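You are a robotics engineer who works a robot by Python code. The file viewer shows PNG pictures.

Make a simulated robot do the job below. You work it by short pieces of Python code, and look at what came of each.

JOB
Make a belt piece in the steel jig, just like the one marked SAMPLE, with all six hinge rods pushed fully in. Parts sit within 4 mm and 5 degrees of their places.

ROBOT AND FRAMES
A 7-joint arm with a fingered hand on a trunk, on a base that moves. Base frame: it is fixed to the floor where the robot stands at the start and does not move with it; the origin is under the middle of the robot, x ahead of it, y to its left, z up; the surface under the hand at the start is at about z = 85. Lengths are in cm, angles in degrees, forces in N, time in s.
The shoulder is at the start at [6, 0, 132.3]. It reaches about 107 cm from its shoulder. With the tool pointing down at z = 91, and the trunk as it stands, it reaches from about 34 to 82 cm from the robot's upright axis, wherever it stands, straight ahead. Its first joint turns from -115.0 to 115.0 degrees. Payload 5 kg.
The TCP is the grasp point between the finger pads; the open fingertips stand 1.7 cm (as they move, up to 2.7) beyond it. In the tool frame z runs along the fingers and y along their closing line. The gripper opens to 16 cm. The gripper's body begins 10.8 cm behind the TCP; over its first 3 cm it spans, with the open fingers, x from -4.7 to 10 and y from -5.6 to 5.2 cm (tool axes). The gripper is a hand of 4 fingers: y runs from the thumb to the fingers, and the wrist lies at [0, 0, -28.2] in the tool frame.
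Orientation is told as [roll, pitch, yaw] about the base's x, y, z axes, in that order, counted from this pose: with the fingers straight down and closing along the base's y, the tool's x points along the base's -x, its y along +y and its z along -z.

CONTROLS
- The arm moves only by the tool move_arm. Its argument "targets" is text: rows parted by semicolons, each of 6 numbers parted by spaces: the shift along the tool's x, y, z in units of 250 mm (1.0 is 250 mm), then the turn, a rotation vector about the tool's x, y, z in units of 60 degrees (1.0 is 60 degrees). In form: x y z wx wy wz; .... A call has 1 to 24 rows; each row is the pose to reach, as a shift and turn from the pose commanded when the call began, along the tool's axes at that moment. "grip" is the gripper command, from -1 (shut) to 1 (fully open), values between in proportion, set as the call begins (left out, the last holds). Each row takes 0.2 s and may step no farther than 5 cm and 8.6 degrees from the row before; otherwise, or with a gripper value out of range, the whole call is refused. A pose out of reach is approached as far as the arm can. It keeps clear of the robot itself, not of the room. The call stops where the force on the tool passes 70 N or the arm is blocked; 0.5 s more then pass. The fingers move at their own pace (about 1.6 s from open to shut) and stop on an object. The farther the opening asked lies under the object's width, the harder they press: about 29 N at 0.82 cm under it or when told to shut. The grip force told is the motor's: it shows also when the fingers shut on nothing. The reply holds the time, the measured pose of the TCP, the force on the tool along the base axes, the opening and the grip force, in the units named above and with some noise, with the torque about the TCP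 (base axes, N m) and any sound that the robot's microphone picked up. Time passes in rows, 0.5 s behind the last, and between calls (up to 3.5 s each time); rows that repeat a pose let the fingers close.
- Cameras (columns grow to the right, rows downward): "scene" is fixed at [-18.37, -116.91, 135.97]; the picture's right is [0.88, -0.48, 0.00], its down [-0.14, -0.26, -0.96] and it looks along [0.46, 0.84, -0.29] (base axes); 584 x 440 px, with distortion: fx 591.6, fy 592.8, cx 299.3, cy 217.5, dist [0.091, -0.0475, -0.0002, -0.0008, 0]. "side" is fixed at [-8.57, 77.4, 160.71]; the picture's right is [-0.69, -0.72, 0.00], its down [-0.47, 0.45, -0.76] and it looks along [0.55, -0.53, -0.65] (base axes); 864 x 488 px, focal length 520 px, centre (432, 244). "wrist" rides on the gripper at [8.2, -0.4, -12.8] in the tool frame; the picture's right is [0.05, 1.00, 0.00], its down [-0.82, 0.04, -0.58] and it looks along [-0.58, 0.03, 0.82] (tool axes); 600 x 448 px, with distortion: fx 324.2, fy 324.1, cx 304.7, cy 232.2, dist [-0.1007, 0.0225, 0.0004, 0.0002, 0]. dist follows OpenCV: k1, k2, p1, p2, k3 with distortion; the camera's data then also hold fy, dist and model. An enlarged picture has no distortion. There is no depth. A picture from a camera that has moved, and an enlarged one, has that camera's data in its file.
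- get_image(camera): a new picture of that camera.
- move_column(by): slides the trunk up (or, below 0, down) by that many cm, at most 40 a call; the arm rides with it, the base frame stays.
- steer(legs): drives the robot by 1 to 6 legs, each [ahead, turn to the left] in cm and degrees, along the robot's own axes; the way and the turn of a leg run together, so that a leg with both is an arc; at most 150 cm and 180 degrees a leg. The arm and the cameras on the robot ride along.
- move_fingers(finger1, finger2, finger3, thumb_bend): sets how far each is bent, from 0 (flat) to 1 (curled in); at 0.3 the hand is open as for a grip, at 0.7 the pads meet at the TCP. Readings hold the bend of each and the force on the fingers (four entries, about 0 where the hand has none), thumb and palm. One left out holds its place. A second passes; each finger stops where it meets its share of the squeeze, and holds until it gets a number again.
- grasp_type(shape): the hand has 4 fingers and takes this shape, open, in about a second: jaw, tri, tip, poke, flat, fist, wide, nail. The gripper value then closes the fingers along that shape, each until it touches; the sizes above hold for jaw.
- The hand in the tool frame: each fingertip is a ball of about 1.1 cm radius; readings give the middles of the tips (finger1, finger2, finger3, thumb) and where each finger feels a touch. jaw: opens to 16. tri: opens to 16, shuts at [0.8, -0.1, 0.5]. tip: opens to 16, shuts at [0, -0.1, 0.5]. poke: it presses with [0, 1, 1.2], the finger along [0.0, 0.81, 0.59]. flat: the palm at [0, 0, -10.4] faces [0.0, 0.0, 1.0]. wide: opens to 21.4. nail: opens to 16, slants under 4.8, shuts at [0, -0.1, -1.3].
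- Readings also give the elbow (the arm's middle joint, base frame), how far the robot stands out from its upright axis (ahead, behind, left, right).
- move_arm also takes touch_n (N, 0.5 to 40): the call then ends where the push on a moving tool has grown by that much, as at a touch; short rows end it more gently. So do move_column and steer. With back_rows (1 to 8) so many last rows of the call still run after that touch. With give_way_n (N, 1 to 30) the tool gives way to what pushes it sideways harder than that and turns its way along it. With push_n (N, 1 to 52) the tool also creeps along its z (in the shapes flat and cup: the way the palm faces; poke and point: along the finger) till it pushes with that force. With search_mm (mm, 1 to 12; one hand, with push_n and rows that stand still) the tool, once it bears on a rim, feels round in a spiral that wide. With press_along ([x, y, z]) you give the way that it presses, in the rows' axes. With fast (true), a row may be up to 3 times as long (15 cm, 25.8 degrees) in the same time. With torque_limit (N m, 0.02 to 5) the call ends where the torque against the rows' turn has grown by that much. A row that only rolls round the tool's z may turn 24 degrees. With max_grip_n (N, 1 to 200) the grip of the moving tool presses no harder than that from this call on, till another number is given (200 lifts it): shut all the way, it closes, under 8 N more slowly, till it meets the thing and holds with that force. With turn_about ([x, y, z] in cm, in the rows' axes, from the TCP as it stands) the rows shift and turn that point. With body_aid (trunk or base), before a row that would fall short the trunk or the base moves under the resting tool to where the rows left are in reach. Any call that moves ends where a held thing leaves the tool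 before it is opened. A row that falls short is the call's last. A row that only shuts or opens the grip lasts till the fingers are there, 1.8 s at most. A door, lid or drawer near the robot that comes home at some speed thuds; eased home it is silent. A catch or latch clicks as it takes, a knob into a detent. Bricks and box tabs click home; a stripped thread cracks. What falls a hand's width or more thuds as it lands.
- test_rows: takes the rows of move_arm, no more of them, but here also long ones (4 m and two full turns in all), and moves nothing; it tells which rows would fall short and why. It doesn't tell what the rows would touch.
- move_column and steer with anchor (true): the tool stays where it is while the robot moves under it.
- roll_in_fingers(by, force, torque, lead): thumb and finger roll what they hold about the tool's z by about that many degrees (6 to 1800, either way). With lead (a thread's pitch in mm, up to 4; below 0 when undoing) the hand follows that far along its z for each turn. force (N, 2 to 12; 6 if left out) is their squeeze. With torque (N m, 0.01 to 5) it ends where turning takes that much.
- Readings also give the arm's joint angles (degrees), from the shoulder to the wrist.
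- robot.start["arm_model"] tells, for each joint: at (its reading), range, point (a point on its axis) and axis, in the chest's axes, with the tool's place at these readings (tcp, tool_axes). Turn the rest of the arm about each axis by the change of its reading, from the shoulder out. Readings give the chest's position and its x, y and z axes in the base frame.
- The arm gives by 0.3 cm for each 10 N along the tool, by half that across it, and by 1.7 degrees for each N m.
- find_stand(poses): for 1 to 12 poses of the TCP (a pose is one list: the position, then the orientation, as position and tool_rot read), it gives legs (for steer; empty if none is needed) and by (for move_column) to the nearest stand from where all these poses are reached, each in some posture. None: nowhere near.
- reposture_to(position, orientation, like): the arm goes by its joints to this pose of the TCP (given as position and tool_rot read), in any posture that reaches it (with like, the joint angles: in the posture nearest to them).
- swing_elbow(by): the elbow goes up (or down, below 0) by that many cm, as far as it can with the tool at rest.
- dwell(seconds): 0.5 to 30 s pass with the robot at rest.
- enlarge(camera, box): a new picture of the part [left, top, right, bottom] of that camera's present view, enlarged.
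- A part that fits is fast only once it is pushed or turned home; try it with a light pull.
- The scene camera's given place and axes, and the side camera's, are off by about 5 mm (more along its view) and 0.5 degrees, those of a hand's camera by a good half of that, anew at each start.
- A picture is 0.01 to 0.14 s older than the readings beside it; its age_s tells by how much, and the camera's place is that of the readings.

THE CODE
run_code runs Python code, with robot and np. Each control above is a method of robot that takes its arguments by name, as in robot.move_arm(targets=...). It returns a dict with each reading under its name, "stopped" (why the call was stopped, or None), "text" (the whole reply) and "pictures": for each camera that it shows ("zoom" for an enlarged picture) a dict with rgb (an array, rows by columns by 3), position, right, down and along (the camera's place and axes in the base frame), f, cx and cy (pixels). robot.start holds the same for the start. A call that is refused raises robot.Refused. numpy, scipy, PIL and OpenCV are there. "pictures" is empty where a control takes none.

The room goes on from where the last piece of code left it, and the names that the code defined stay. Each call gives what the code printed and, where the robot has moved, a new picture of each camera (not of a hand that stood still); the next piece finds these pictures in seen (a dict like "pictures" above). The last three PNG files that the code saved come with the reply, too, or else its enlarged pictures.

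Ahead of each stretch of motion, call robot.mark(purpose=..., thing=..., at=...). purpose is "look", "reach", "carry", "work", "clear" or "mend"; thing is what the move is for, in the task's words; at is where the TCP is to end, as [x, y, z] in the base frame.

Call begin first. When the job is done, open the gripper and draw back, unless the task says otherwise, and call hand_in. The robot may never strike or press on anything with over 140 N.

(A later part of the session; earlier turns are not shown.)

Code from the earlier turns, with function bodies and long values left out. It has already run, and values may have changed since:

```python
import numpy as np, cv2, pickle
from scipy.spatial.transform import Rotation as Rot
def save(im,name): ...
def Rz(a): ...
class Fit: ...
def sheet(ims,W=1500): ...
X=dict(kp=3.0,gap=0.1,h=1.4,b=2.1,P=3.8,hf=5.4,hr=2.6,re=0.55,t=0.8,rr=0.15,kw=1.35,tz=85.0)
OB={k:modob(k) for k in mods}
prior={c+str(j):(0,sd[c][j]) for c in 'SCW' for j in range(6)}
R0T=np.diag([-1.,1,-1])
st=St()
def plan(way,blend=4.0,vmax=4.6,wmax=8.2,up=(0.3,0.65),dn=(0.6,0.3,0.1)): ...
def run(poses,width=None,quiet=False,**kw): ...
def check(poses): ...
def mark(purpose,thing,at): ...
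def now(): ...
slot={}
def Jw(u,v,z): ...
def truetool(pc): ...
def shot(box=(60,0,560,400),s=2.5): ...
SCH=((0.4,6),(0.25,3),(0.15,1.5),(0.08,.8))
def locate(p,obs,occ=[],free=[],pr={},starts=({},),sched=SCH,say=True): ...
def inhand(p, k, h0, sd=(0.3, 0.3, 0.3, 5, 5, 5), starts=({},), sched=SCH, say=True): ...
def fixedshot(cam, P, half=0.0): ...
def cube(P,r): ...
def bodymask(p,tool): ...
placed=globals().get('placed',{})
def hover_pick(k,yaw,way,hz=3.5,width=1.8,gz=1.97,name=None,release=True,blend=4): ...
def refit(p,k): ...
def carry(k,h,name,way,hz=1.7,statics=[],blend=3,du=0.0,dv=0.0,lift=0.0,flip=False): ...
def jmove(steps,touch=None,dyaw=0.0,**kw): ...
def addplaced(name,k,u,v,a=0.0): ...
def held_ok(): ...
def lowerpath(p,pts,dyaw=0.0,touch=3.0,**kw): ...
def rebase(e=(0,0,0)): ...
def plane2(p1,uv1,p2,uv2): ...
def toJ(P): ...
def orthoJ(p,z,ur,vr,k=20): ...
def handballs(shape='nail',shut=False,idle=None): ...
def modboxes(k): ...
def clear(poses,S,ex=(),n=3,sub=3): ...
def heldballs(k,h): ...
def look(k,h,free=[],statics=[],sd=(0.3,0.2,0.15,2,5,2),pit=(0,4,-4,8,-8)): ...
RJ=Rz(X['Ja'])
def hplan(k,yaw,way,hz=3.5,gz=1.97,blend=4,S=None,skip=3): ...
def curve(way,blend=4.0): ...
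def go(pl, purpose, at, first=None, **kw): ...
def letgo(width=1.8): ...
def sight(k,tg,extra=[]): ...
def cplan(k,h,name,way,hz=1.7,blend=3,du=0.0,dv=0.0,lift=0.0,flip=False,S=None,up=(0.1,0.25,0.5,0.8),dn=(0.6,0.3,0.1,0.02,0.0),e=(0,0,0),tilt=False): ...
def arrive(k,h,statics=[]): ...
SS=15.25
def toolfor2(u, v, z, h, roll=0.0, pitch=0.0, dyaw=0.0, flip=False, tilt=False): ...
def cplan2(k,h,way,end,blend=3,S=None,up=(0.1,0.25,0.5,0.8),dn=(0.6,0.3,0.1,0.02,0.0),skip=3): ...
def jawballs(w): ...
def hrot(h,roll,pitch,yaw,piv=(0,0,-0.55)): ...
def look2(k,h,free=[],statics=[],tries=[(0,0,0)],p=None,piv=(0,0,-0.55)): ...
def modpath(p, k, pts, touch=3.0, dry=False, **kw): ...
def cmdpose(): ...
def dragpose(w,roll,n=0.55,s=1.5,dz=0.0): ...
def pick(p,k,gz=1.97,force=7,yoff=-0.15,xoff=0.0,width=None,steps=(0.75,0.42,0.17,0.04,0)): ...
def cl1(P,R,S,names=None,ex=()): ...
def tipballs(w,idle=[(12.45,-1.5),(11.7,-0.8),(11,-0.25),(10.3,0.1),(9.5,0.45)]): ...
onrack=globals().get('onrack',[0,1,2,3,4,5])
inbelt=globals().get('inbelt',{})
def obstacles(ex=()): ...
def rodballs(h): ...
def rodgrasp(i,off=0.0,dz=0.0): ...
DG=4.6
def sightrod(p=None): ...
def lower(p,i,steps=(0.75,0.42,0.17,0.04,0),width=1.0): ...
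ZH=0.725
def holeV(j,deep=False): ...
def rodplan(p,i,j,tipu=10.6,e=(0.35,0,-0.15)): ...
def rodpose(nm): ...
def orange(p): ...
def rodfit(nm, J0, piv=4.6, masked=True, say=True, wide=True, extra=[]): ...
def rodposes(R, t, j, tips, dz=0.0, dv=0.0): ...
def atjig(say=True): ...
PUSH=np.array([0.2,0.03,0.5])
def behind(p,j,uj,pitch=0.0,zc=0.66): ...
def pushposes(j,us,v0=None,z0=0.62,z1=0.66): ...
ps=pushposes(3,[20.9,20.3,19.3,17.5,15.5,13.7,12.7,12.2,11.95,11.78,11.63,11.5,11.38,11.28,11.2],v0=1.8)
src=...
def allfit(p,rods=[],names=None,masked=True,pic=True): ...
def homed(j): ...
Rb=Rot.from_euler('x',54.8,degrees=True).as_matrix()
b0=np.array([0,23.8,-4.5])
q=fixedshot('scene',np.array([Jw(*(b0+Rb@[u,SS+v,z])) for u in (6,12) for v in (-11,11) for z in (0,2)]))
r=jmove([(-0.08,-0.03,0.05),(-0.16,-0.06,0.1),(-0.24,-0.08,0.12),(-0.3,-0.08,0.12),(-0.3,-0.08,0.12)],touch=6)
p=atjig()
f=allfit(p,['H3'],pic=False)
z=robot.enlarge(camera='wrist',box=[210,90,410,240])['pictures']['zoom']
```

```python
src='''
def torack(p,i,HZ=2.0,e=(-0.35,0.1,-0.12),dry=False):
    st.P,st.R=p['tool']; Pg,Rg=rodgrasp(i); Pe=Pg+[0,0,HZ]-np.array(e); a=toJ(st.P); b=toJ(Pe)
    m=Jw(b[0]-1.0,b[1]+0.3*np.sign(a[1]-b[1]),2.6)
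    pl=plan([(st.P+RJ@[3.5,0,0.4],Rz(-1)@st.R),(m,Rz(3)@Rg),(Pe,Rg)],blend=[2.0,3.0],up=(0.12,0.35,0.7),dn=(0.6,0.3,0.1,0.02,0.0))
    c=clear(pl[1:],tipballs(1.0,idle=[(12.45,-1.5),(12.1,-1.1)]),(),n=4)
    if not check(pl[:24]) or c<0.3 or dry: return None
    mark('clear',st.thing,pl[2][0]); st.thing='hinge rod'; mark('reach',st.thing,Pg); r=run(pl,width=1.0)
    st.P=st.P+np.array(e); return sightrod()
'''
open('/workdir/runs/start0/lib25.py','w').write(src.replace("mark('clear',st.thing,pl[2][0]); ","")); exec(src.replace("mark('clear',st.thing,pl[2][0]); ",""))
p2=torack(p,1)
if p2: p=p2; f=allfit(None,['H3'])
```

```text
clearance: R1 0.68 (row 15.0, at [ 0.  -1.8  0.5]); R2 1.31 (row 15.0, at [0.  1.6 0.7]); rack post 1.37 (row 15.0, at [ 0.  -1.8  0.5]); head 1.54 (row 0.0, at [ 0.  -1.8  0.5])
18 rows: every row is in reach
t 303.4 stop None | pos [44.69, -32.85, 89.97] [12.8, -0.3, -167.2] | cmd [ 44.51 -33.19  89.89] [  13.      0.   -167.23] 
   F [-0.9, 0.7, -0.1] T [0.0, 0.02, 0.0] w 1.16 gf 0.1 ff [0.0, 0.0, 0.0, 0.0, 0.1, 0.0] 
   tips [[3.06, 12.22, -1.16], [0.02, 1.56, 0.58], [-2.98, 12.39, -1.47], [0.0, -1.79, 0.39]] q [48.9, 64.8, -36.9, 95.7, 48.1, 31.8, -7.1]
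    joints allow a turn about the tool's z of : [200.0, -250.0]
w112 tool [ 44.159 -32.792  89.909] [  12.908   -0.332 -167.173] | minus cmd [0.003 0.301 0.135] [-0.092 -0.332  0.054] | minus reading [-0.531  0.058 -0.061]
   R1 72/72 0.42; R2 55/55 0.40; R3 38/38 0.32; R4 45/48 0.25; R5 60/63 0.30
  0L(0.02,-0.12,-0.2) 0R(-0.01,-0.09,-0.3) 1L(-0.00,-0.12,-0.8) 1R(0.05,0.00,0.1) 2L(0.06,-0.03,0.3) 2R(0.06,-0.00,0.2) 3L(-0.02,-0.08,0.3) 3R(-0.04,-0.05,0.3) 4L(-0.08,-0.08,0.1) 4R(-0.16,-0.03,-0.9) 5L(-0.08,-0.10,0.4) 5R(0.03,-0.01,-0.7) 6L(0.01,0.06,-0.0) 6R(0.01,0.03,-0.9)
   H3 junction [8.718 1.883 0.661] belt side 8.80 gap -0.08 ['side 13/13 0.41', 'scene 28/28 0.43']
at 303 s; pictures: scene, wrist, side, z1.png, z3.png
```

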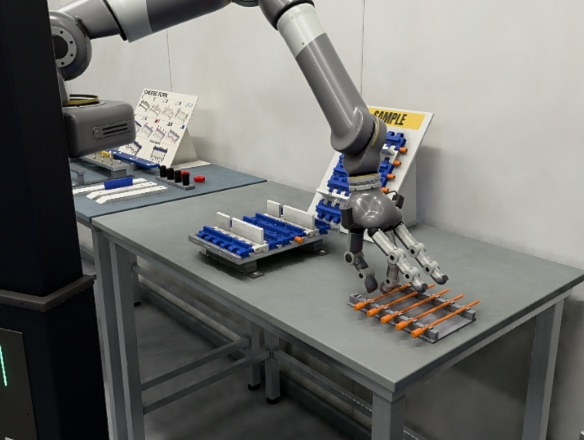

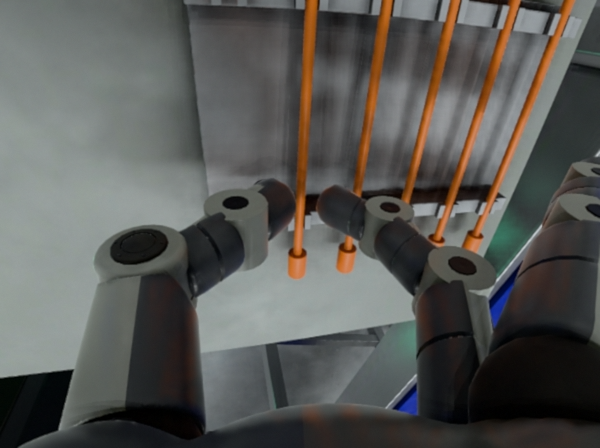

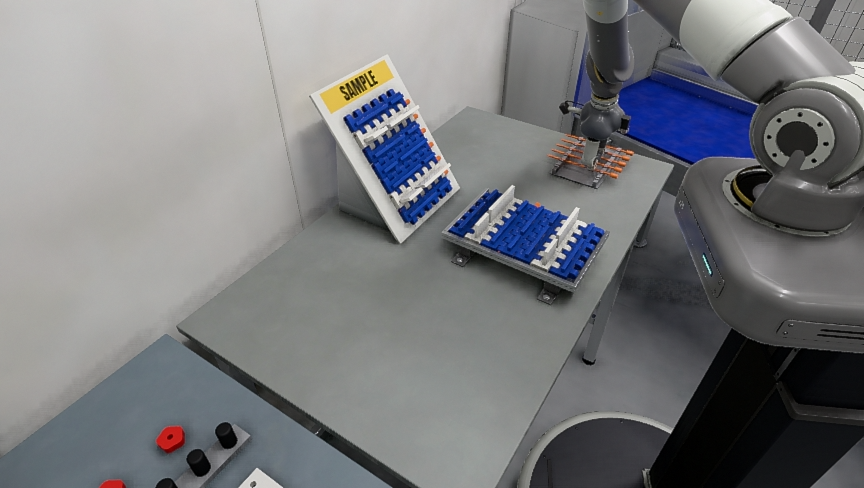

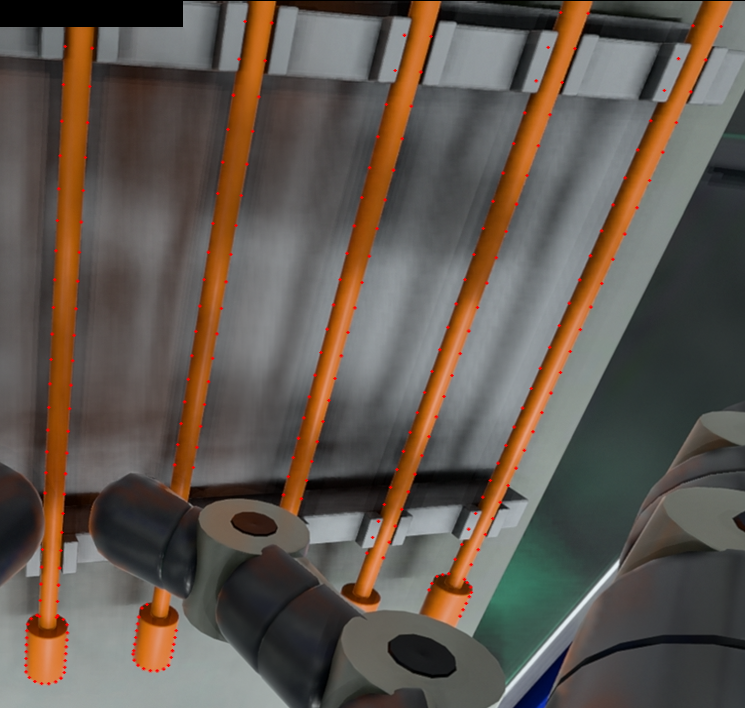

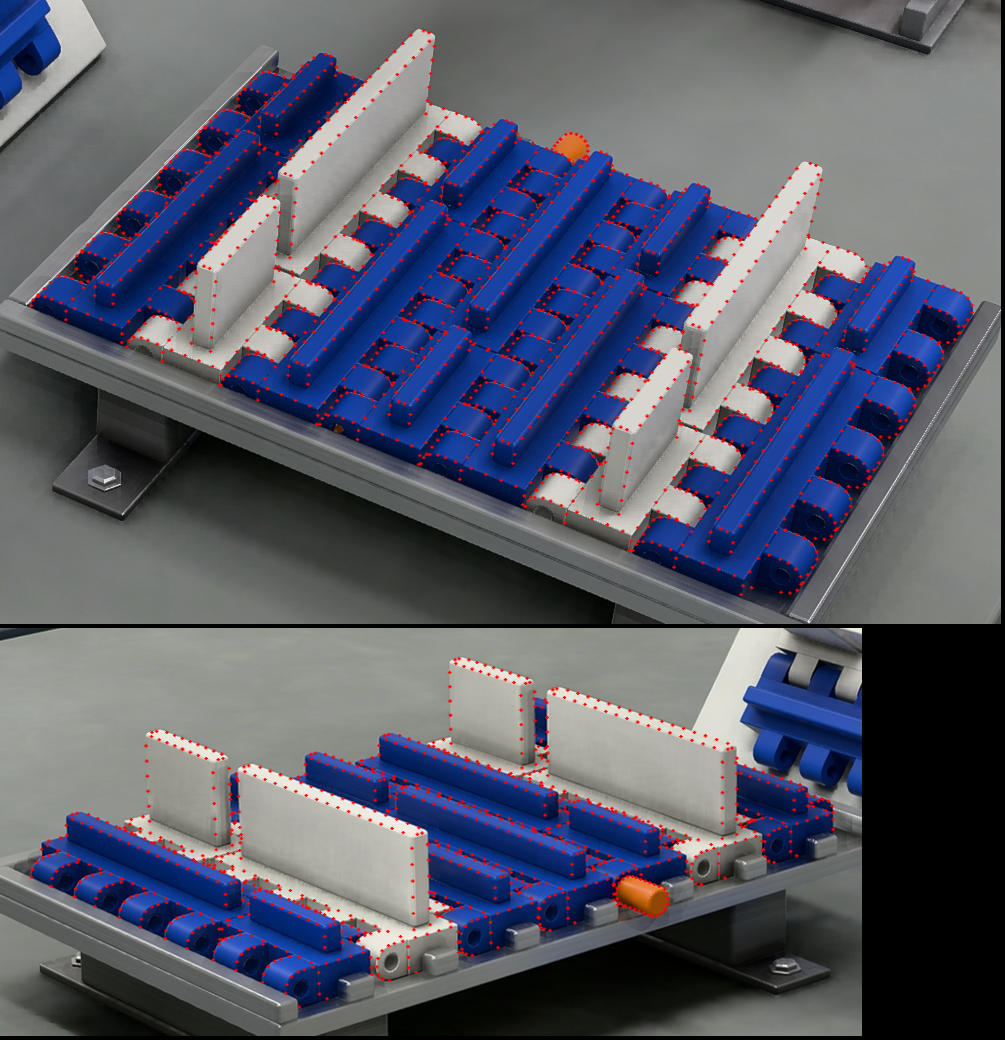

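```python
r=lower(p,1)
p=sightrod(); Pg,Rg=rodgrasp(1); print('error in tool axes',(p['tool'][0]-Pg)@Rg)
z=robot.enlarge(camera='wrist',box=[210,140,410,290])['pictures']['zoom']; save(z['rgb'],'z2.png')
q=fixedshot('side',cube(Pg,4)); save(q['rgb'],'z3.png')
```

```text
t 304.8 stop None | pos [44.59, -33.06, 87.84] [13.1, 0.1, -167.3] | cmd [ 44.16 -33.09  87.77] [  13.      0.   -167.23] 
   F [-0.4, -0.2, 0.4] T [-0.02, 0.01, -0.01] w 1.16 gf 0.0 ff [0.1, 0.0, 0.0, 0.0, 0.0, 0.0] 
   tips [[3.06, 12.22, -1.16], [0.02, 1.56, 0.58], [-2.98, 12.39, -1.47], [0.0, -1.79, 0.39]] q [50.6, 66.7, -34.9, 94.5, 50.1, 29.5, -7.8]
    joints allow a turn about the tool's z of : [200.0, -250.0]
w113 tool [ 44.104 -33.122  87.88 ] [  13.185    0.071 -167.108] | minus cmd [-0.053 -0.029  0.106] [0.185 0.071 0.119] | minus reading [-0.486 -0.062  0.04 ]
   R1 74/74 0.44; R2 61/61 0.39; R3 34/36 0.34; R4 41/44 0.28; R5 57/60 0.31
error in tool axes [-0.058  0.04  -0.099]
at 305 s; pictures: scene, wrist, side, z1.png, z2.png, z3.png
```

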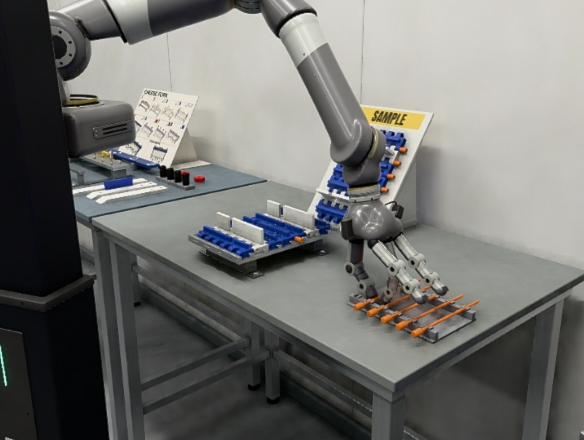

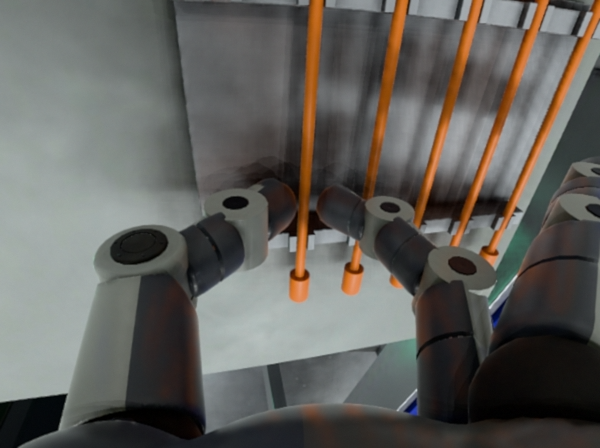

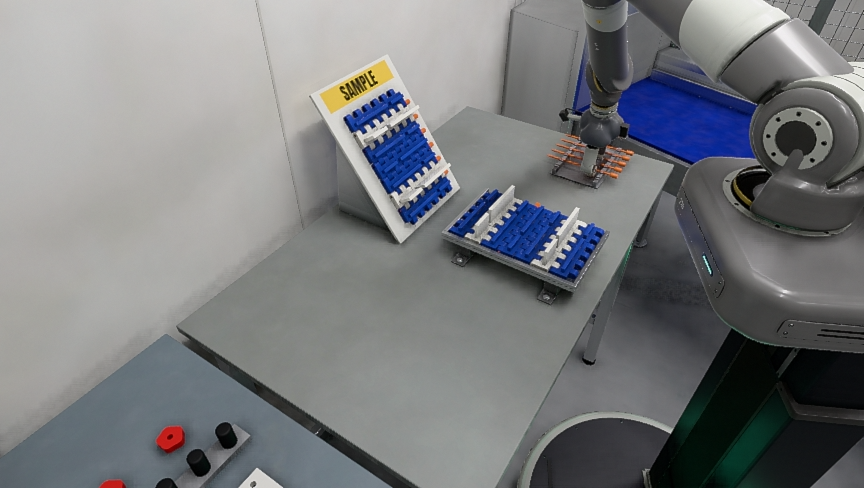

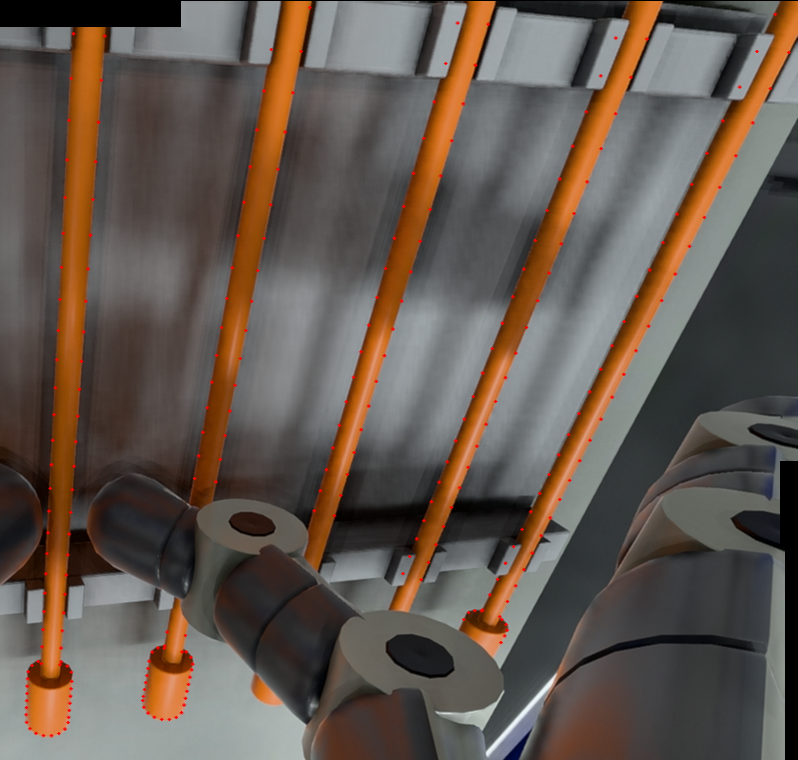

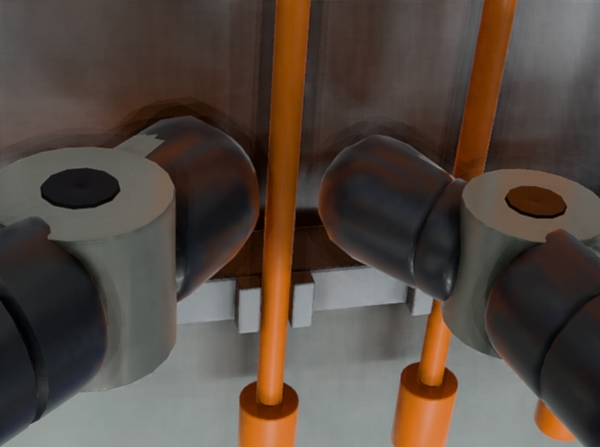

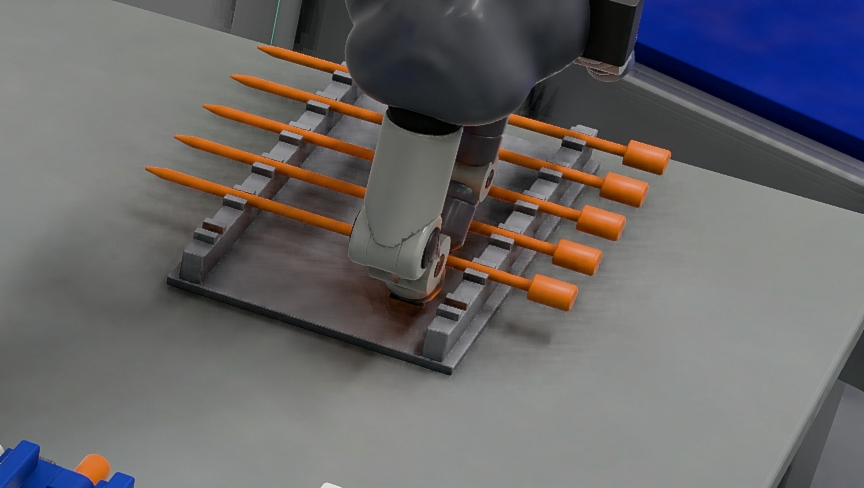

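```python
src='''
def pinchrod(p,i):
    Pg,Rg=rodgrasp(i); st.P,st.R=p['tool']
    r=run([(Pg,Rg),(Pg,Rg)],width=0,max_grip_n=9)
    p=shot((0,0,600,400)); nm=p['name']; pr={nm+'_%d'%k:(0,0.3) for k in range(6)}
    obs=[OB['R%d'%k] for k in onrack]
    locate(p,obs,pr=pr,starts=[{'_0':a,'_1':d*0.82,'_2':d*0.58} for d in (0,0.35,0.7) for a in (-0.2,0.1)]); print('error in tool axes',(p['tool'][0]-Pg)@Rg)
    h=inhand(p,'R%d'%i,[DG-0.2,-0.08,-0.47,0,0,180],sd=(0.3,0.3,0.1,0.1,1,2))
    z=robot.enlarge(camera='wrist',box=[210,140,410,290])['pictures']['zoom']; save(z['rgb'],'z2.png'); return p,h
def pushR(pitch,roll): return RJ@Rot.from_euler('y',pitch,degrees=True).as_matrix()@Rot.from_euler('x',roll,degrees=True).as_matrix()@R0T
'''
open('/workdir/runs/start0/lib26.py','w').write(src); exec(src)
p,h=pinchrod(p,1)
pl,Pe,Re=rodplan(p,1,4,e=(0.2,0,0.0))
clear(pl[2:],tipballs(0.15),('R1',),n=4); clear(pl[2:],rodballs(h),('R1',),n=4); check(pl)
for j in (4,5,2,1,0):
  sv=dict(inbelt); inbelt.clear(); inbelt.update({k:1 for k in range(6) if k!=j})
  for pitch,roll in ((0,13),(0,6),(12,13),(12,6),(20,6)):
    R=pushR(pitch,roll); print(j,pitch,roll,end=' '); clear([(Jw(u,holeV(j),0.7)-R@PUSH,R) for u in (14,11.25)],tipballs(0.4,idle=[(12.45,-1.5),(12.1,-1.1)]),(),n=4)
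  inbelt.clear(); inbelt.update(sv)
```

```text
t 305.6 stop None | pos [44.74, -33.18, 87.81] [13.2, 0.2, -167.2] | cmd [ 44.16 -33.09  87.77] [  13.      0.   -167.23] 
   F [0.3, -0.1, 0.2] T [0.02, 0.02, 0.02] w 0.32 gf 5.9 ff [0.1, 0.9, 0.0, 0.0, 0.6, 0.0] 
   tips [[3.01, 12.17, -1.12], [0.02, 1.05, 0.56], [-2.98, 12.39, -1.47], [-0.02, -1.69, 0.36]] q [50.6, 66.9, -34.9, 94.2, 50.1, 29.5, -7.7]
    touch : [None, [0.0, 0.11, 0.47], None, [-0.01, -0.43, 0.49]]
    joints allow a turn about the tool's z of : [200.0, -250.0]
w114 tool [ 44.29  -33.071  87.788] [  13.104    0.104 -167.114] | minus cmd [0.133 0.022 0.014] [0.104 0.104 0.113] | minus reading [-0.45   0.109 -0.022]
   R1 72/72 0.69; R2 56/56 0.80; R3 35/37 0.47; R4 43/46 0.29; R5 58/61 0.33
error in tool axes [ 0.135  0.011 -0.012]
w114 in hand [  4.494  -0.091  -0.456  -0.      0.047 179.919] sd [0.1   0.014 0.088 0.1   0.923 0.096] 71 / 71 0.52 px
   clearance: rack post 1.39 (row 0.0, at [ 0.  -1.4  0.4]); rack bar 1.70 (row 0.0, at [ 0.  -1.4  0.4]); R2 1.81 (row 0.0, at [0.  1.2 0.6]); rack plate 2.65 (row 0.0, at [ 0.  -1.4  0.4])
   clearance: plate 0.81 (row 15.0, at [13.1 -0.1  0.5]); lug 1.20 (row 15.0, at [13.1 -0.1  0.5]); 5R 1.59 (row 15.0, at [13.1 -0.1  0.5]); rack post 1.79 (row 0.0, at [-3.  -0.1  0.5])
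19 rows: every row is in reach
4 0 13    clearance: head -0.32 (row 1.0, at [ 0.  -2.7 -1.3]); plate 0.19 (row 1.0, at [ 0.  -1.5  0.4]); lug 0.31 (row 1.0, at [ 0.  -1.5  0.4]); 4R 0.96 (row 1.0, at [ 0.6 -3.  -1.7])
4 0 6    clearance: head -0.10 (row 1.0, at [ 0.  -2.4 -0.8]); plate 0.25 (row 1.0, at [ 0.  -1.5  0.4]); lug 0.31 (row 1.0, at [ 0.  -1.5  0.4]); 4R 1.13 (row 1.0, at [ 0.6 -3.  -1.7])
4 12 13    clearance: head -0.19 (row 1.0, at [ 0.  -2.4 -0.8]); plate 0.12 (row 1.0, at [ 0.  -1.5  0.4]); lug 0.24 (row 1.0, at [ 0.  -1.5  0.4]); 4R 1.28 (row 1.0, at [ 0.6 -3.  -1.7])
4 12 6    clearance: head 0.01 (row 1.0, at [ 0.  -2.4 -0.8]); plate 0.21 (row 1.0, at [ 0.  -1.5  0.4]); lug 0.28 (row 1.0, at [ 0.  -1.5  0.4]); 4R 1.32 (row 1.0, at [ 0.  -1.5  0.4])
4 20 6    clearance: head 0.09 (row 1.0, at [ 0.  -2.4 -0.8]); plate 0.18 (row 1.0, at [ 0.  -1.5  0.4]); lug 0.26 (row 1.0, at [ 0.  -1.5  0.4]); 4R 1.30 (row 1.0, at [ 0.  -1.5  0.4])
5 0 13    clearance: head -0.31 (row 1.0, at [ 0.  -2.7 -1.3]); plate 0.19 (row 1.0, at [ 0.  -1.5  0.4]); lug 0.31 (row 1.0, at [ 0.  -1.5  0.4]); 5R 0.78 (row 1.0, at [ 0.6 -3.  -1.7])
5 0 6    clearance: head -0.08 (row 1.0, at [ 0.  -2.4 -0.8]); plate 0.25 (row 1.0, at [ 0.  -1.5  0.4]); lug 0.31 (row 1.0, at [ 0.  -1.5  0.4]); 5R 0.96 (row 1.0, at [ 0.6 -3.  -1.7])
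5 12 13    clearance: head -0.17 (row 1.0, at [ 0.  -2.4 -0.8]); plate 0.12 (row 1.0, at [ 0.  -1.5  0.4]); lug 0.24 (row 1.0, at [ 0.  -1.5  0.4]); 5R 1.10 (row 1.0, at [ 0.6 -3.  -1.7])
5 12 6    clearance: head 0.03 (row 1.0, at [ 0.  -2.4 -0.8]); plate 0.21 (row 1.0, at [ 0.  -1.5  0.4]); lug 0.28 (row 1.0, at [ 0.  -1.5  0.4]); 5R 1.14 (row 1.0, at [ 0.  -1.5  0.4])
5 20 6    clearance: head 0.11 (row 1.0, at [ 0.  -2.4 -0.8]); plate 0.18 (row 1.0, at [ 0.  -1.5  0.4]); lug 0.26 (row 1.0, at [ 0.  -1.5  0.4]); 5R 1.11 (row 1.0, at [ 0.  -1.5  0.4])
2 0 13    clearance: head -0.33 (row 1.0, at [ 0.  -2.7 -1.3]); 5R -0.11 (row 1.0, at [ 3.  11.5 -2. ]); plate 0.19 (row 1.0, at [ 0.  -1.5  0.4]); lug 0.31 (row 1.0, at [ 0.  -1.5  0.4])
2 0 6    clearance: 5R -0.56 (row 1.0, at [ 3.  10.8 -2.9]); head -0.13 (row 1.0, at [ 0.  -2.4 -0.8]); plate 0.25 (row 1.0, at [ 0.  -1.5  0.4]); lug 0.31 (row 1.0, at [ 0.  -1.5  0.4])
2 12 13    clearance: head -0.22 (row 1.0, at [ 0.  -2.4 -0.8]); plate 0.12 (row 1.0, at [ 0.  -1.5  0.4]); lug 0.24 (row 1.0, at [ 0.  -1.5  0.4]); 5R 0.65 (row 1.0, at [ 3.  11.8 -1.5])
2 12 6    clearance: head -0.01 (row 1.0, at [ 0.  -2.4 -0.8]); plate 0.21 (row 1.0, at [ 0.  -1.5  0.4]); 5R 0.23 (row 1.0, at [ 3.  11.1 -2.4]); lug 0.28 (row 1.0, at [ 0.  -1.5  0.4])
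2 20 6    clearance: head 0.07 (row 1.0, at [ 0.  -2.4 -0.8]); plate 0.18 (row 1.0, at [ 0.  -1.5  0.4]); lug 0.26 (row 1.0, at [ 0.  -1.5  0.4]); 5R 0.81 (row 1.0, at [ 3.  11.1 -2.4])
1 0 13    clearance: head -0.31 (row 1.0, at [ 0.  -2.7 -1.3]); 5R 0.16 (row 1.0, at [ 3.  12.4 -1.5]); plate 0.19 (row 1.0, at [ 0.  -1.5  0.4]); lug 0.31 (row 1.0, at [ 0.  -1.5  0.4])
1 0 6    clearance: 5R -0.41 (row 1.0, at [ 3.  12.4 -1.5]); head -0.10 (row 1.0, at [ 0.  -2.4 -0.8]); plate 0.25 (row 1.0, at [ 0.  -1.5  0.4]); lug 0.31 (row 1.0, at [ 0.  -1.5  0.4])
1 12 13    clearance: head -0.19 (row 1.0, at [ 0.  -2.4 -0.8]); plate 0.12 (row 1.0, at [ 0.  -1.5  0.4]); lug 0.24 (row 1.0, at [ 0.  -1.5  0.4]); 5R 0.72 (row 1.0, at [ 3.  12.1 -1.1])
1 12 6    clearance: 5R -0.03 (row 1.0, at [ 3.  12.4 -1.5]); head 0.02 (row 1.0, at [ 0.  -2.4 -0.8]); plate 0.21 (row 1.0, at [ 0.  -1.5  0.4]); lug 0.28 (row 1.0, at [ 0.  -1.5  0.4])
1 20 6    clearance: head 0.09 (row 1.0, at [ 0.  -2.4 -0.8]); plate 0.18 (row 1.0, at [ 0.  -1.5  0.4]); lug 0.26 (row 1.0, at [ 0.  -1.5  0.4]); 5R 0.43 (row 1.0, at [ 3.  12.4 -1.5])
0 0 13    clearance: plate 0.19 (row 1.0, at [ 0.  -1.5  0.4]); lug 0.31 (row 1.0, at [ 0.  -1.5  0.4]); head 0.52 (row 1.0, at [ 0.   2.6 -0.5]); rail 0.72 (row 1.0, at [ 0.6 -3.  -1.7])
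0 0 6    clearance: head 0.25 (row 1.0, at [ 0.   2.6 -0.5]); plate 0.25 (row 1.0, at [ 0.  -1.5  0.4]); lug 0.31 (row 1.0, at [ 0.  -1.5  0.4]); 4R 0.37 (row 1.0, at [ 3.  12.1 -1.1])
0 12 13    clearance: plate 0.12 (row 1.0, at [ 0.  -1.5  0.4]); lug 0.24 (row 1.0, at [ 0.  -1.5  0.4]); head 0.63 (row 1.0, at [ 0.   2.1 -0.1]); rail 0.91 (row 1.0, at [ 0.6 -3.  -1.7])
0 12 6    clearance: plate 0.21 (row 1.0, at [ 0.  -1.5  0.4]); lug 0.28 (row 1.0, at [ 0.  -1.5  0.4]); head 0.36 (row 1.0, at [ 0.   2.6 -0.5]); 4R 0.97 (row 1.0, at [ 3.  12.1 -1.1])
0 20 6    clearance: plate 0.18 (row 1.0, at [ 0.  -1.5  0.4]); lug 0.26 (row 1.0, at [ 0.  -1.5  0.4]); head 0.44 (row 1.0, at [ 0.   2.6 -0.5]); 0R 1.15 (row 1.0, at [ 0.  -1.5  0.4])
at 306 s; pictures: scene, wrist, side, z2.png
```

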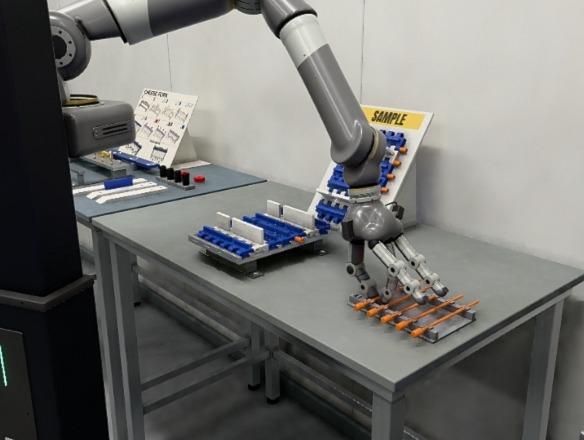

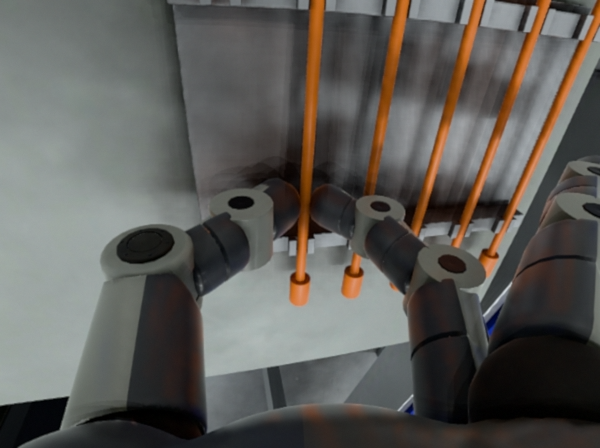

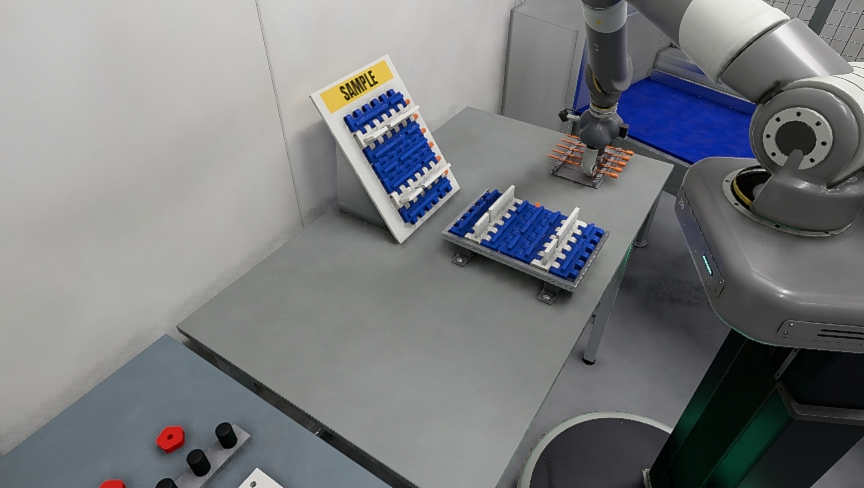

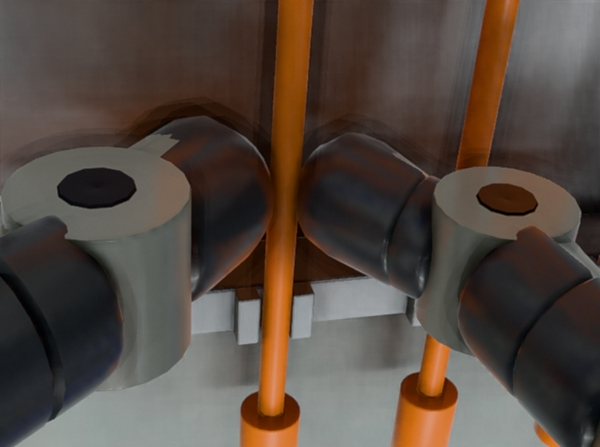

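```python
def headclear(poses,S,js):
    out={}
    for j in js:
        best=9
        for P,R in poses:
            C=(S[:,:3]@R.T+P-Jw(0,0,0))@RJ; rr=np.hypot(C[:,1]-holeV(j),C[:,2]-0.68)-0.57; ax=np.abs(C[:,0]-9.7)-0.9
            d=np.hypot(np.maximum(rr,0),np.maximum(ax,0))+np.minimum(np.maximum(rr,ax),0)-S[:,3]; best=min(best,d.min())
        out[j]=round(float(best),2)
    return out
S=tipballs(0.4,idle=[(12.45,-1.5),(12.1,-1.1)]); sv=dict(inbelt); inbelt.clear()
for j,nb in ((4,(3,5)),(5,(4,)),(2,(3,)),(1,(2,)),(0,(1,))):
  for pitch,roll in (((0,0),(10,3),(15,0),(20,2),(30,2)) if j>3 else ((0,13),(15,13),(20,13))):
    R=pushR(pitch,roll); ps=[(Jw(u,holeV(j),0.7)-R@PUSH,R) for u in (14,11.25)]; print(j,pitch,roll,headclear(ps,S,nb),end=' '); clear(ps,S,(),n=4)
inbelt.update(sv)
```

```text
4 0 0 {3: 0.33, 5: 0.19}    clearance: lug 0.31 (row 1.0, at [ 0.  -1.5  0.4]); plate 0.31 (row 1.0, at [ 0.  -1.5  0.4]); 5R 1.13 (row 1.0, at [ 0.6  3.4 -1.2]); 6R 1.17 (row 1.0, at [ 0.6  3.4 -1.2])
4 10 3 {3: 0.32, 5: 0.47}    clearance: plate 0.26 (row 1.0, at [ 0.  -1.5  0.4]); lug 0.30 (row 1.0, at [ 0.  -1.5  0.4]); 4R 1.34 (row 1.0, at [ 0.  -1.5  0.4]); 5R 1.35 (row 1.0, at [ 0.  -1.5  0.4])
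4 15 0 {3: 0.43, 5: 0.4}    clearance: plate 0.29 (row 1.0, at [ 0.  -1.5  0.4]); lug 0.32 (row 1.0, at [ 0.  -1.5  0.4]); 5R 1.33 (row 1.0, at [0.  1.3 0.6]); 4R 1.36 (row 1.0, at [ 0.  -1.5  0.4])
4 20 2 {3: 0.41, 5: 0.52}    clearance: plate 0.25 (row 1.0, at [ 0.  -1.5  0.4]); lug 0.30 (row 1.0, at [ 0.  -1.5  0.4]); 5R 1.33 (row 1.0, at [0.  1.3 0.6]); 4R 1.34 (row 1.0, at [ 0.  -1.5  0.4])
4 30 2 {3: 0.46, 5: 0.6}    clearance: plate 0.22 (row 1.0, at [ 0.  -1.5  0.4]); lug 0.28 (row 1.0, at [ 0.  -1.5  0.4]); 5R 1.30 (row 1.0, at [0.  1.3 0.6]); 4R 1.32 (row 1.0, at [ 0.  -1.5  0.4])
5 0 0 {4: 0.34}    clearance: lug 0.31 (row 1.0, at [ 0.  -1.5  0.4]); plate 0.31 (row 1.0, at [ 0.  -1.5  0.4]); rail 1.11 (row 1.0, at [ 0.6  3.4 -1.2]); 6R 1.14 (row 1.0, at [ 0.6  3.4 -1.2])
5 10 3 {4: 0.33}    clearance: plate 0.26 (row 1.0, at [ 0.  -1.5  0.4]); lug 0.30 (row 1.0, at [ 0.  -1.5  0.4]); sample rib 1.14 (row 1.0, at [ 3.  12.4 -1.5]); 5R 1.16 (row 1.0, at [ 0.  -1.5  0.4])
5 15 0 {4: 0.44}    clearance: plate 0.29 (row 1.0, at [ 0.  -1.5  0.4]); lug 0.32 (row 1.0, at [ 0.  -1.5  0.4]); 5R 1.17 (row 1.0, at [ 0.  -1.5  0.4]); sample rib 1.19 (row 1.0, at [ 3.  12.4 -1.5])
5 20 2 {4: 0.41}    clearance: plate 0.25 (row 1.0, at [ 0.  -1.5  0.4]); lug 0.30 (row 1.0, at [ 0.  -1.5  0.4]); 5R 1.15 (row 1.0, at [ 0.  -1.5  0.4]); sample rib 1.24 (row 1.0, at [ 3.  12.4 -1.5])
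5 30 2 {4: 0.47}    clearance: plate 0.22 (row 1.0, at [ 0.  -1.5  0.4]); lug 0.28 (row 1.0, at [ 0.  -1.5  0.4]); 5R 1.13 (row 1.0, at [ 0.  -1.5  0.4]); 6R 1.32 (row 1.0, at [0.  1.3 0.6])
2 0 13 {3: 0.73}    clearance: 5R -0.11 (row 1.0, at [ 3.  11.5 -2. ]); plate 0.19 (row 1.0, at [ 0.  -1.5  0.4]); lug 0.31 (row 1.0, at [ 0.  -1.5  0.4]); 2R 0.73 (row 1.0, at [ 0.6 -3.  -1.7])
2 15 13 {3: 0.83}    clearance: plate 0.10 (row 1.0, at [ 0.  -1.5  0.4]); lug 0.23 (row 1.0, at [ 0.  -1.5  0.4]); 5R 0.87 (row 1.0, at [ 3.  11.8 -1.5]); 2R 1.05 (row 1.0, at [ 0.  -1.5  0.4])
2 20 13 {3: 0.87}    clearance: plate 0.07 (row 1.0, at [ 0.  -1.5  0.4]); lug 0.20 (row 1.0, at [ 0.  -1.5  0.4]); 2R 1.02 (row 1.0, at [ 0.  -1.5  0.4]); 5R 1.26 (row 1.0, at [ 3.  11.8 -1.5])
1 0 13 {2: 0.68}    clearance: 5R 0.16 (row 1.0, at [ 3.  12.4 -1.5]); plate 0.19 (row 1.0, at [ 0.  -1.5  0.4]); lug 0.31 (row 1.0, at [ 0.  -1.5  0.4]); 1R 0.75 (row 1.0, at [ 0.6 -3.  -1.7])
1 15 13 {2: 0.79}    clearance: plate 0.10 (row 1.0, at [ 0.  -1.5  0.4]); lug 0.23 (row 1.0, at [ 0.  -1.5  0.4]); 5R 0.89 (row 1.0, at [ 3.  12.1 -1.1]); 1R 1.07 (row 1.0, at [ 0.  -1.5  0.4])
1 20 13 {2: 0.82}    clearance: plate 0.07 (row 1.0, at [ 0.  -1.5  0.4]); lug 0.20 (row 1.0, at [ 0.  -1.5  0.4]); 1R 1.04 (row 1.0, at [ 0.  -1.5  0.4]); 2R 1.20 (row 1.0, at [ 0.  -1.5  0.4])
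0 0 13 {1: 0.71}    clearance: plate 0.19 (row 1.0, at [ 0.  -1.5  0.4]); lug 0.31 (row 1.0, at [ 0.  -1.5  0.4]); rail 0.72 (row 1.0, at [ 0.6 -3.  -1.7]); 0R 0.81 (row 1.0, at [ 0.6 -3.  -1.7])
0 15 13 {1: 0.82}    clearance: plate 0.10 (row 1.0, at [ 0.  -1.5  0.4]); lug 0.23 (row 1.0, at [ 0.  -1.5  0.4]); rail 0.96 (row 1.0, at [ 0.6 -3.  -1.7]); 0R 1.12 (row 1.0, at [ 0.  -1.5  0.4])
0 20 13 {1: 0.85}    clearance: plate 0.07 (row 1.0, at [ 0.  -1.5  0.4]); lug 0.20 (row 1.0, at [ 0.  -1.5  0.4]); rail 1.03 (row 1.0, at [ 0.6 -3.  -1.7]); 0R 1.09 (row 1.0, at [ 0.  -1.5  0.4])
at 306 s; pictures: none, as the robot has not moved
```

```python
def carryrod(p,i,j,e=(0.2,0,0.0)):
    pl,Pe,Re=rodplan(p,i,j,e=e); k='R%d'%i
    c=min(clear(pl[2:],tipballs(0.15),(k,),n=3),clear(pl[2:],rodballs(h),(k,),n=3))
    if c<0.3 or not check(pl[:24]): return None,None
    r=go(pl,'carry',Pe+RJ@[-10.6,0,0]); onrack.remove(i); st.P=st.P+np.array(e)
    print('hole at V %.2f z %.2f'%(holeV(j),ZH))
    return rodfit('H%d'%j,(10.6+X['rl'],holeV(j),ZH))
Rr,tr=carryrod(p,1,4)
```

```text
clearance: rack post 1.39 (row 0.0, at [ 0.  -1.4  0.4]); rack bar 1.70 (row 0.0, at [ 0.  -1.4  0.4]); R2 1.81 (row 0.0, at [0.  1.2 0.6])
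   clearance: plate 0.81 (row 15.0, at [13.1 -0.1  0.5]); lug 1.20 (row 15.0, at [13.1 -0.1  0.5]); 5R 1.59 (row 15.0, at [13.1 -0.1  0.5])
19 rows: every row is in reach
t 309.5 stop None | pos [49.43, -18.62, 91.16] [13.1, 0.3, -77.8] | cmd [ 48.92 -18.49  91.19] [ 13.1    0.1  -77.16] 
   F [-0.3, 1.2, 0.0] T [0.0, 0.0, -0.01] w 0.17 gf 9.0 ff [0.0, 7.6, 0.0, 0.0, 7.6, 0.1] 
   tips [[3.05, 9.98, 0.29], [0.02, 1.05, 0.56], [-2.95, 9.52, 0.41], [-0.05, -1.28, 0.47]] q [71.7, 52.3, 0.9, 104.1, 27.1, 19.2, -79.0]
    touch : [None, [0.0, 0.23, 0.46], None, [0.02, -0.34, 0.58]]
    joints allow a turn about the tool's z of : [290.0, -160.0]
hole at V 5.69 z 0.72
H4 junction [28.707  5.726  0.72 ] tip [10.899  5.867  0.711] yaw -0.46 dip 0.03 sd [0.033 0.02  0.025 0.154 0.158] ['side 69/69 0.36', 'scene 50/50 0.30']
at 310 s; pictures: scene, wrist, side, z1.png
```

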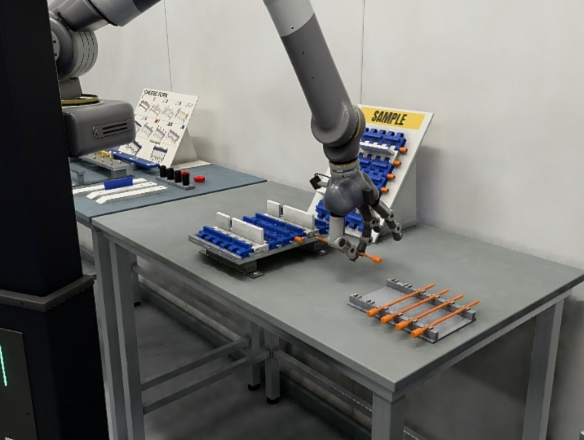

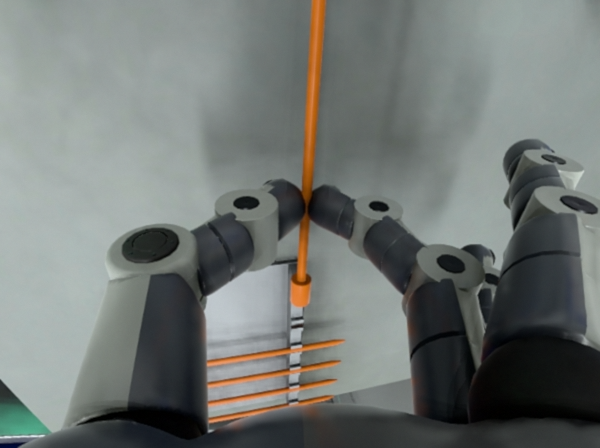

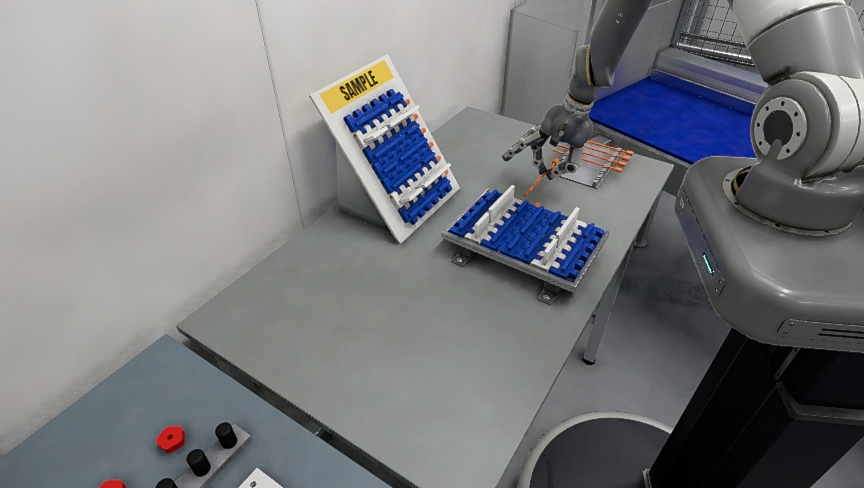

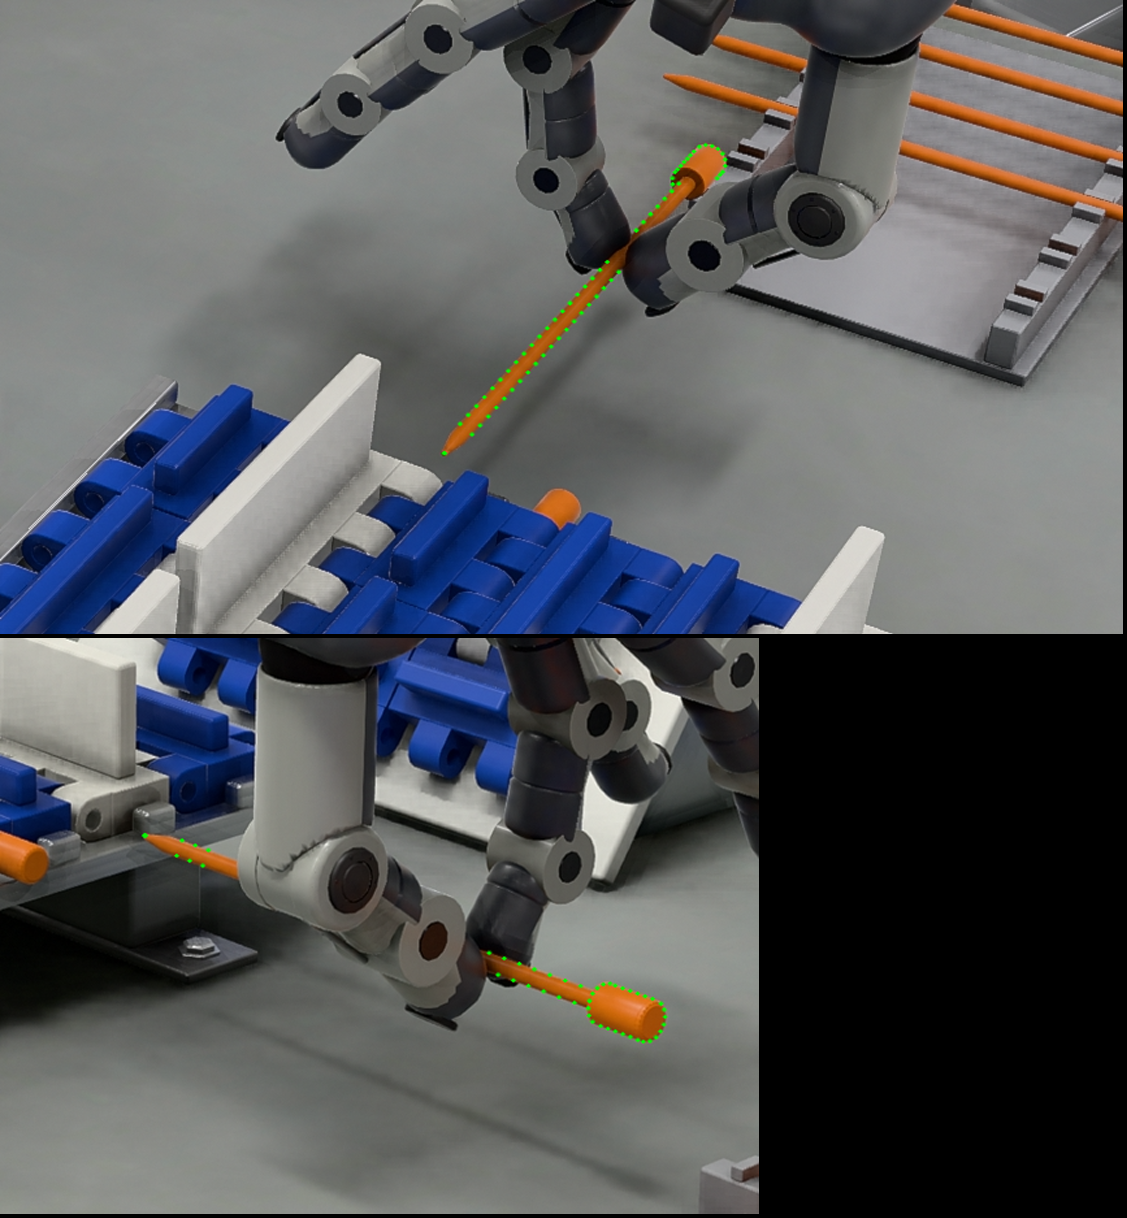

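```python
def holeV(j,deep=False):
    def at(n,sg,u): return X[n+'v']+sg*X['P']/2+np.radians(X[n+'a'])*(u-X[n+'u'])
    if not deep: return at('%dR'%(j+1),-1,8.9)
    return np.mean([at('%dR'%(j+1),-1,8.2),at('%dR'%j,1,6.7),at('%dR'%(j+1),-1,5.2),at('%dR'%j,1,3.7),at('%dL'%(j+1),-1,-4),at('%dL'%j,1,-4)])
print([(round(holeV(j),2),round(holeV(j,True),2)) for j in range(6)])
def insert(Rr,tr,j,end=0.0):
    ps=rodposes(Rr,tr,j,[10.1,9.4,8.5,7,5,3,1.3+end,0.4+end,0.05+end,end],dz=-0.02)
    c=clear([(st.P,st.R)]+ps,tipballs(0.15),(),n=3)
    if c<0.3: return None
    mark('work',st.thing,ps[-1][0]); r=run(ps,touch_n=3)
    rodfit('H%d'%j,(toJ(st.P)[0]+4.45,holeV(j),ZH),wide=False); return atjig()
p=insert(Rr,tr,4)
```

```text
[(np.float64(-9.49), np.float64(-9.57)), (np.float64(-5.7), np.float64(-5.73)), (np.float64(-1.92), np.float64(-1.93)), (np.float64(1.82), np.float64(1.85)), (np.float64(5.62), np.float64(5.65)), (np.float64(9.48), np.float64(9.49))]
   clearance: head 0.69 (row 10.0, at [ 0.6 -2.8 -1.7]); rail 0.95 (row 9.0, at [3.  9.5 0.4]); plate 1.76 (row 10.0, at [ 0.  -1.4  0.4])
t 314.5 stop None | pos [46.79, -8.09, 91.38] [13.4, 0.2, -77.3] | cmd [46.6  -7.89 91.18] [ 13.1    0.13 -76.71] 
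   F [-0.1, -0.8, -0.4] T [0.03, 0.01, 0.0] w 0.17 gf 8.6 ff [0.1, 7.6, 0.0, 0.0, 7.7, 0.0] 
   tips [[3.05, 9.98, 0.29], [0.02, 1.05, 0.56], [-2.95, 9.52, 0.41], [-0.05, -1.28, 0.47]] q [67.3, 47.9, 6.7, 117.3, 33.3, 6.3, -72.6]
    touch : [None, [-0.01, 0.18, 0.49], None, [-0.06, -0.29, 0.5]]
    joints allow a turn about the tool's z of : [290.0, -190.0]
H4 junction [17.744  5.567  0.879] tip [-0.065  5.557  0.872] yaw 0.03 dip 0.02 sd [0.039 0.049 0.067 0.304 0.396] ['side 42/42 0.37', 'scene 41/41 0.38']
w115 tool [46.652 -8.172 91.203] [ 13.284   0.51  -77.149] | minus cmd [ 0.053 -0.282  0.021] [ 0.179  0.377 -0.44 ] | minus reading [-0.138 -0.082 -0.177]
   J 82/84 1.22; 2R 45/45 1.32; 3R 63/63 1.37; 4R 58/58 1.12; 6R 53/53 0.49; 5R 49/49 0.90
pinch in the jig frame [13.1    5.578  0.703]
at 315 s; pictures: scene, wrist, side, z1.png, z2.png
```

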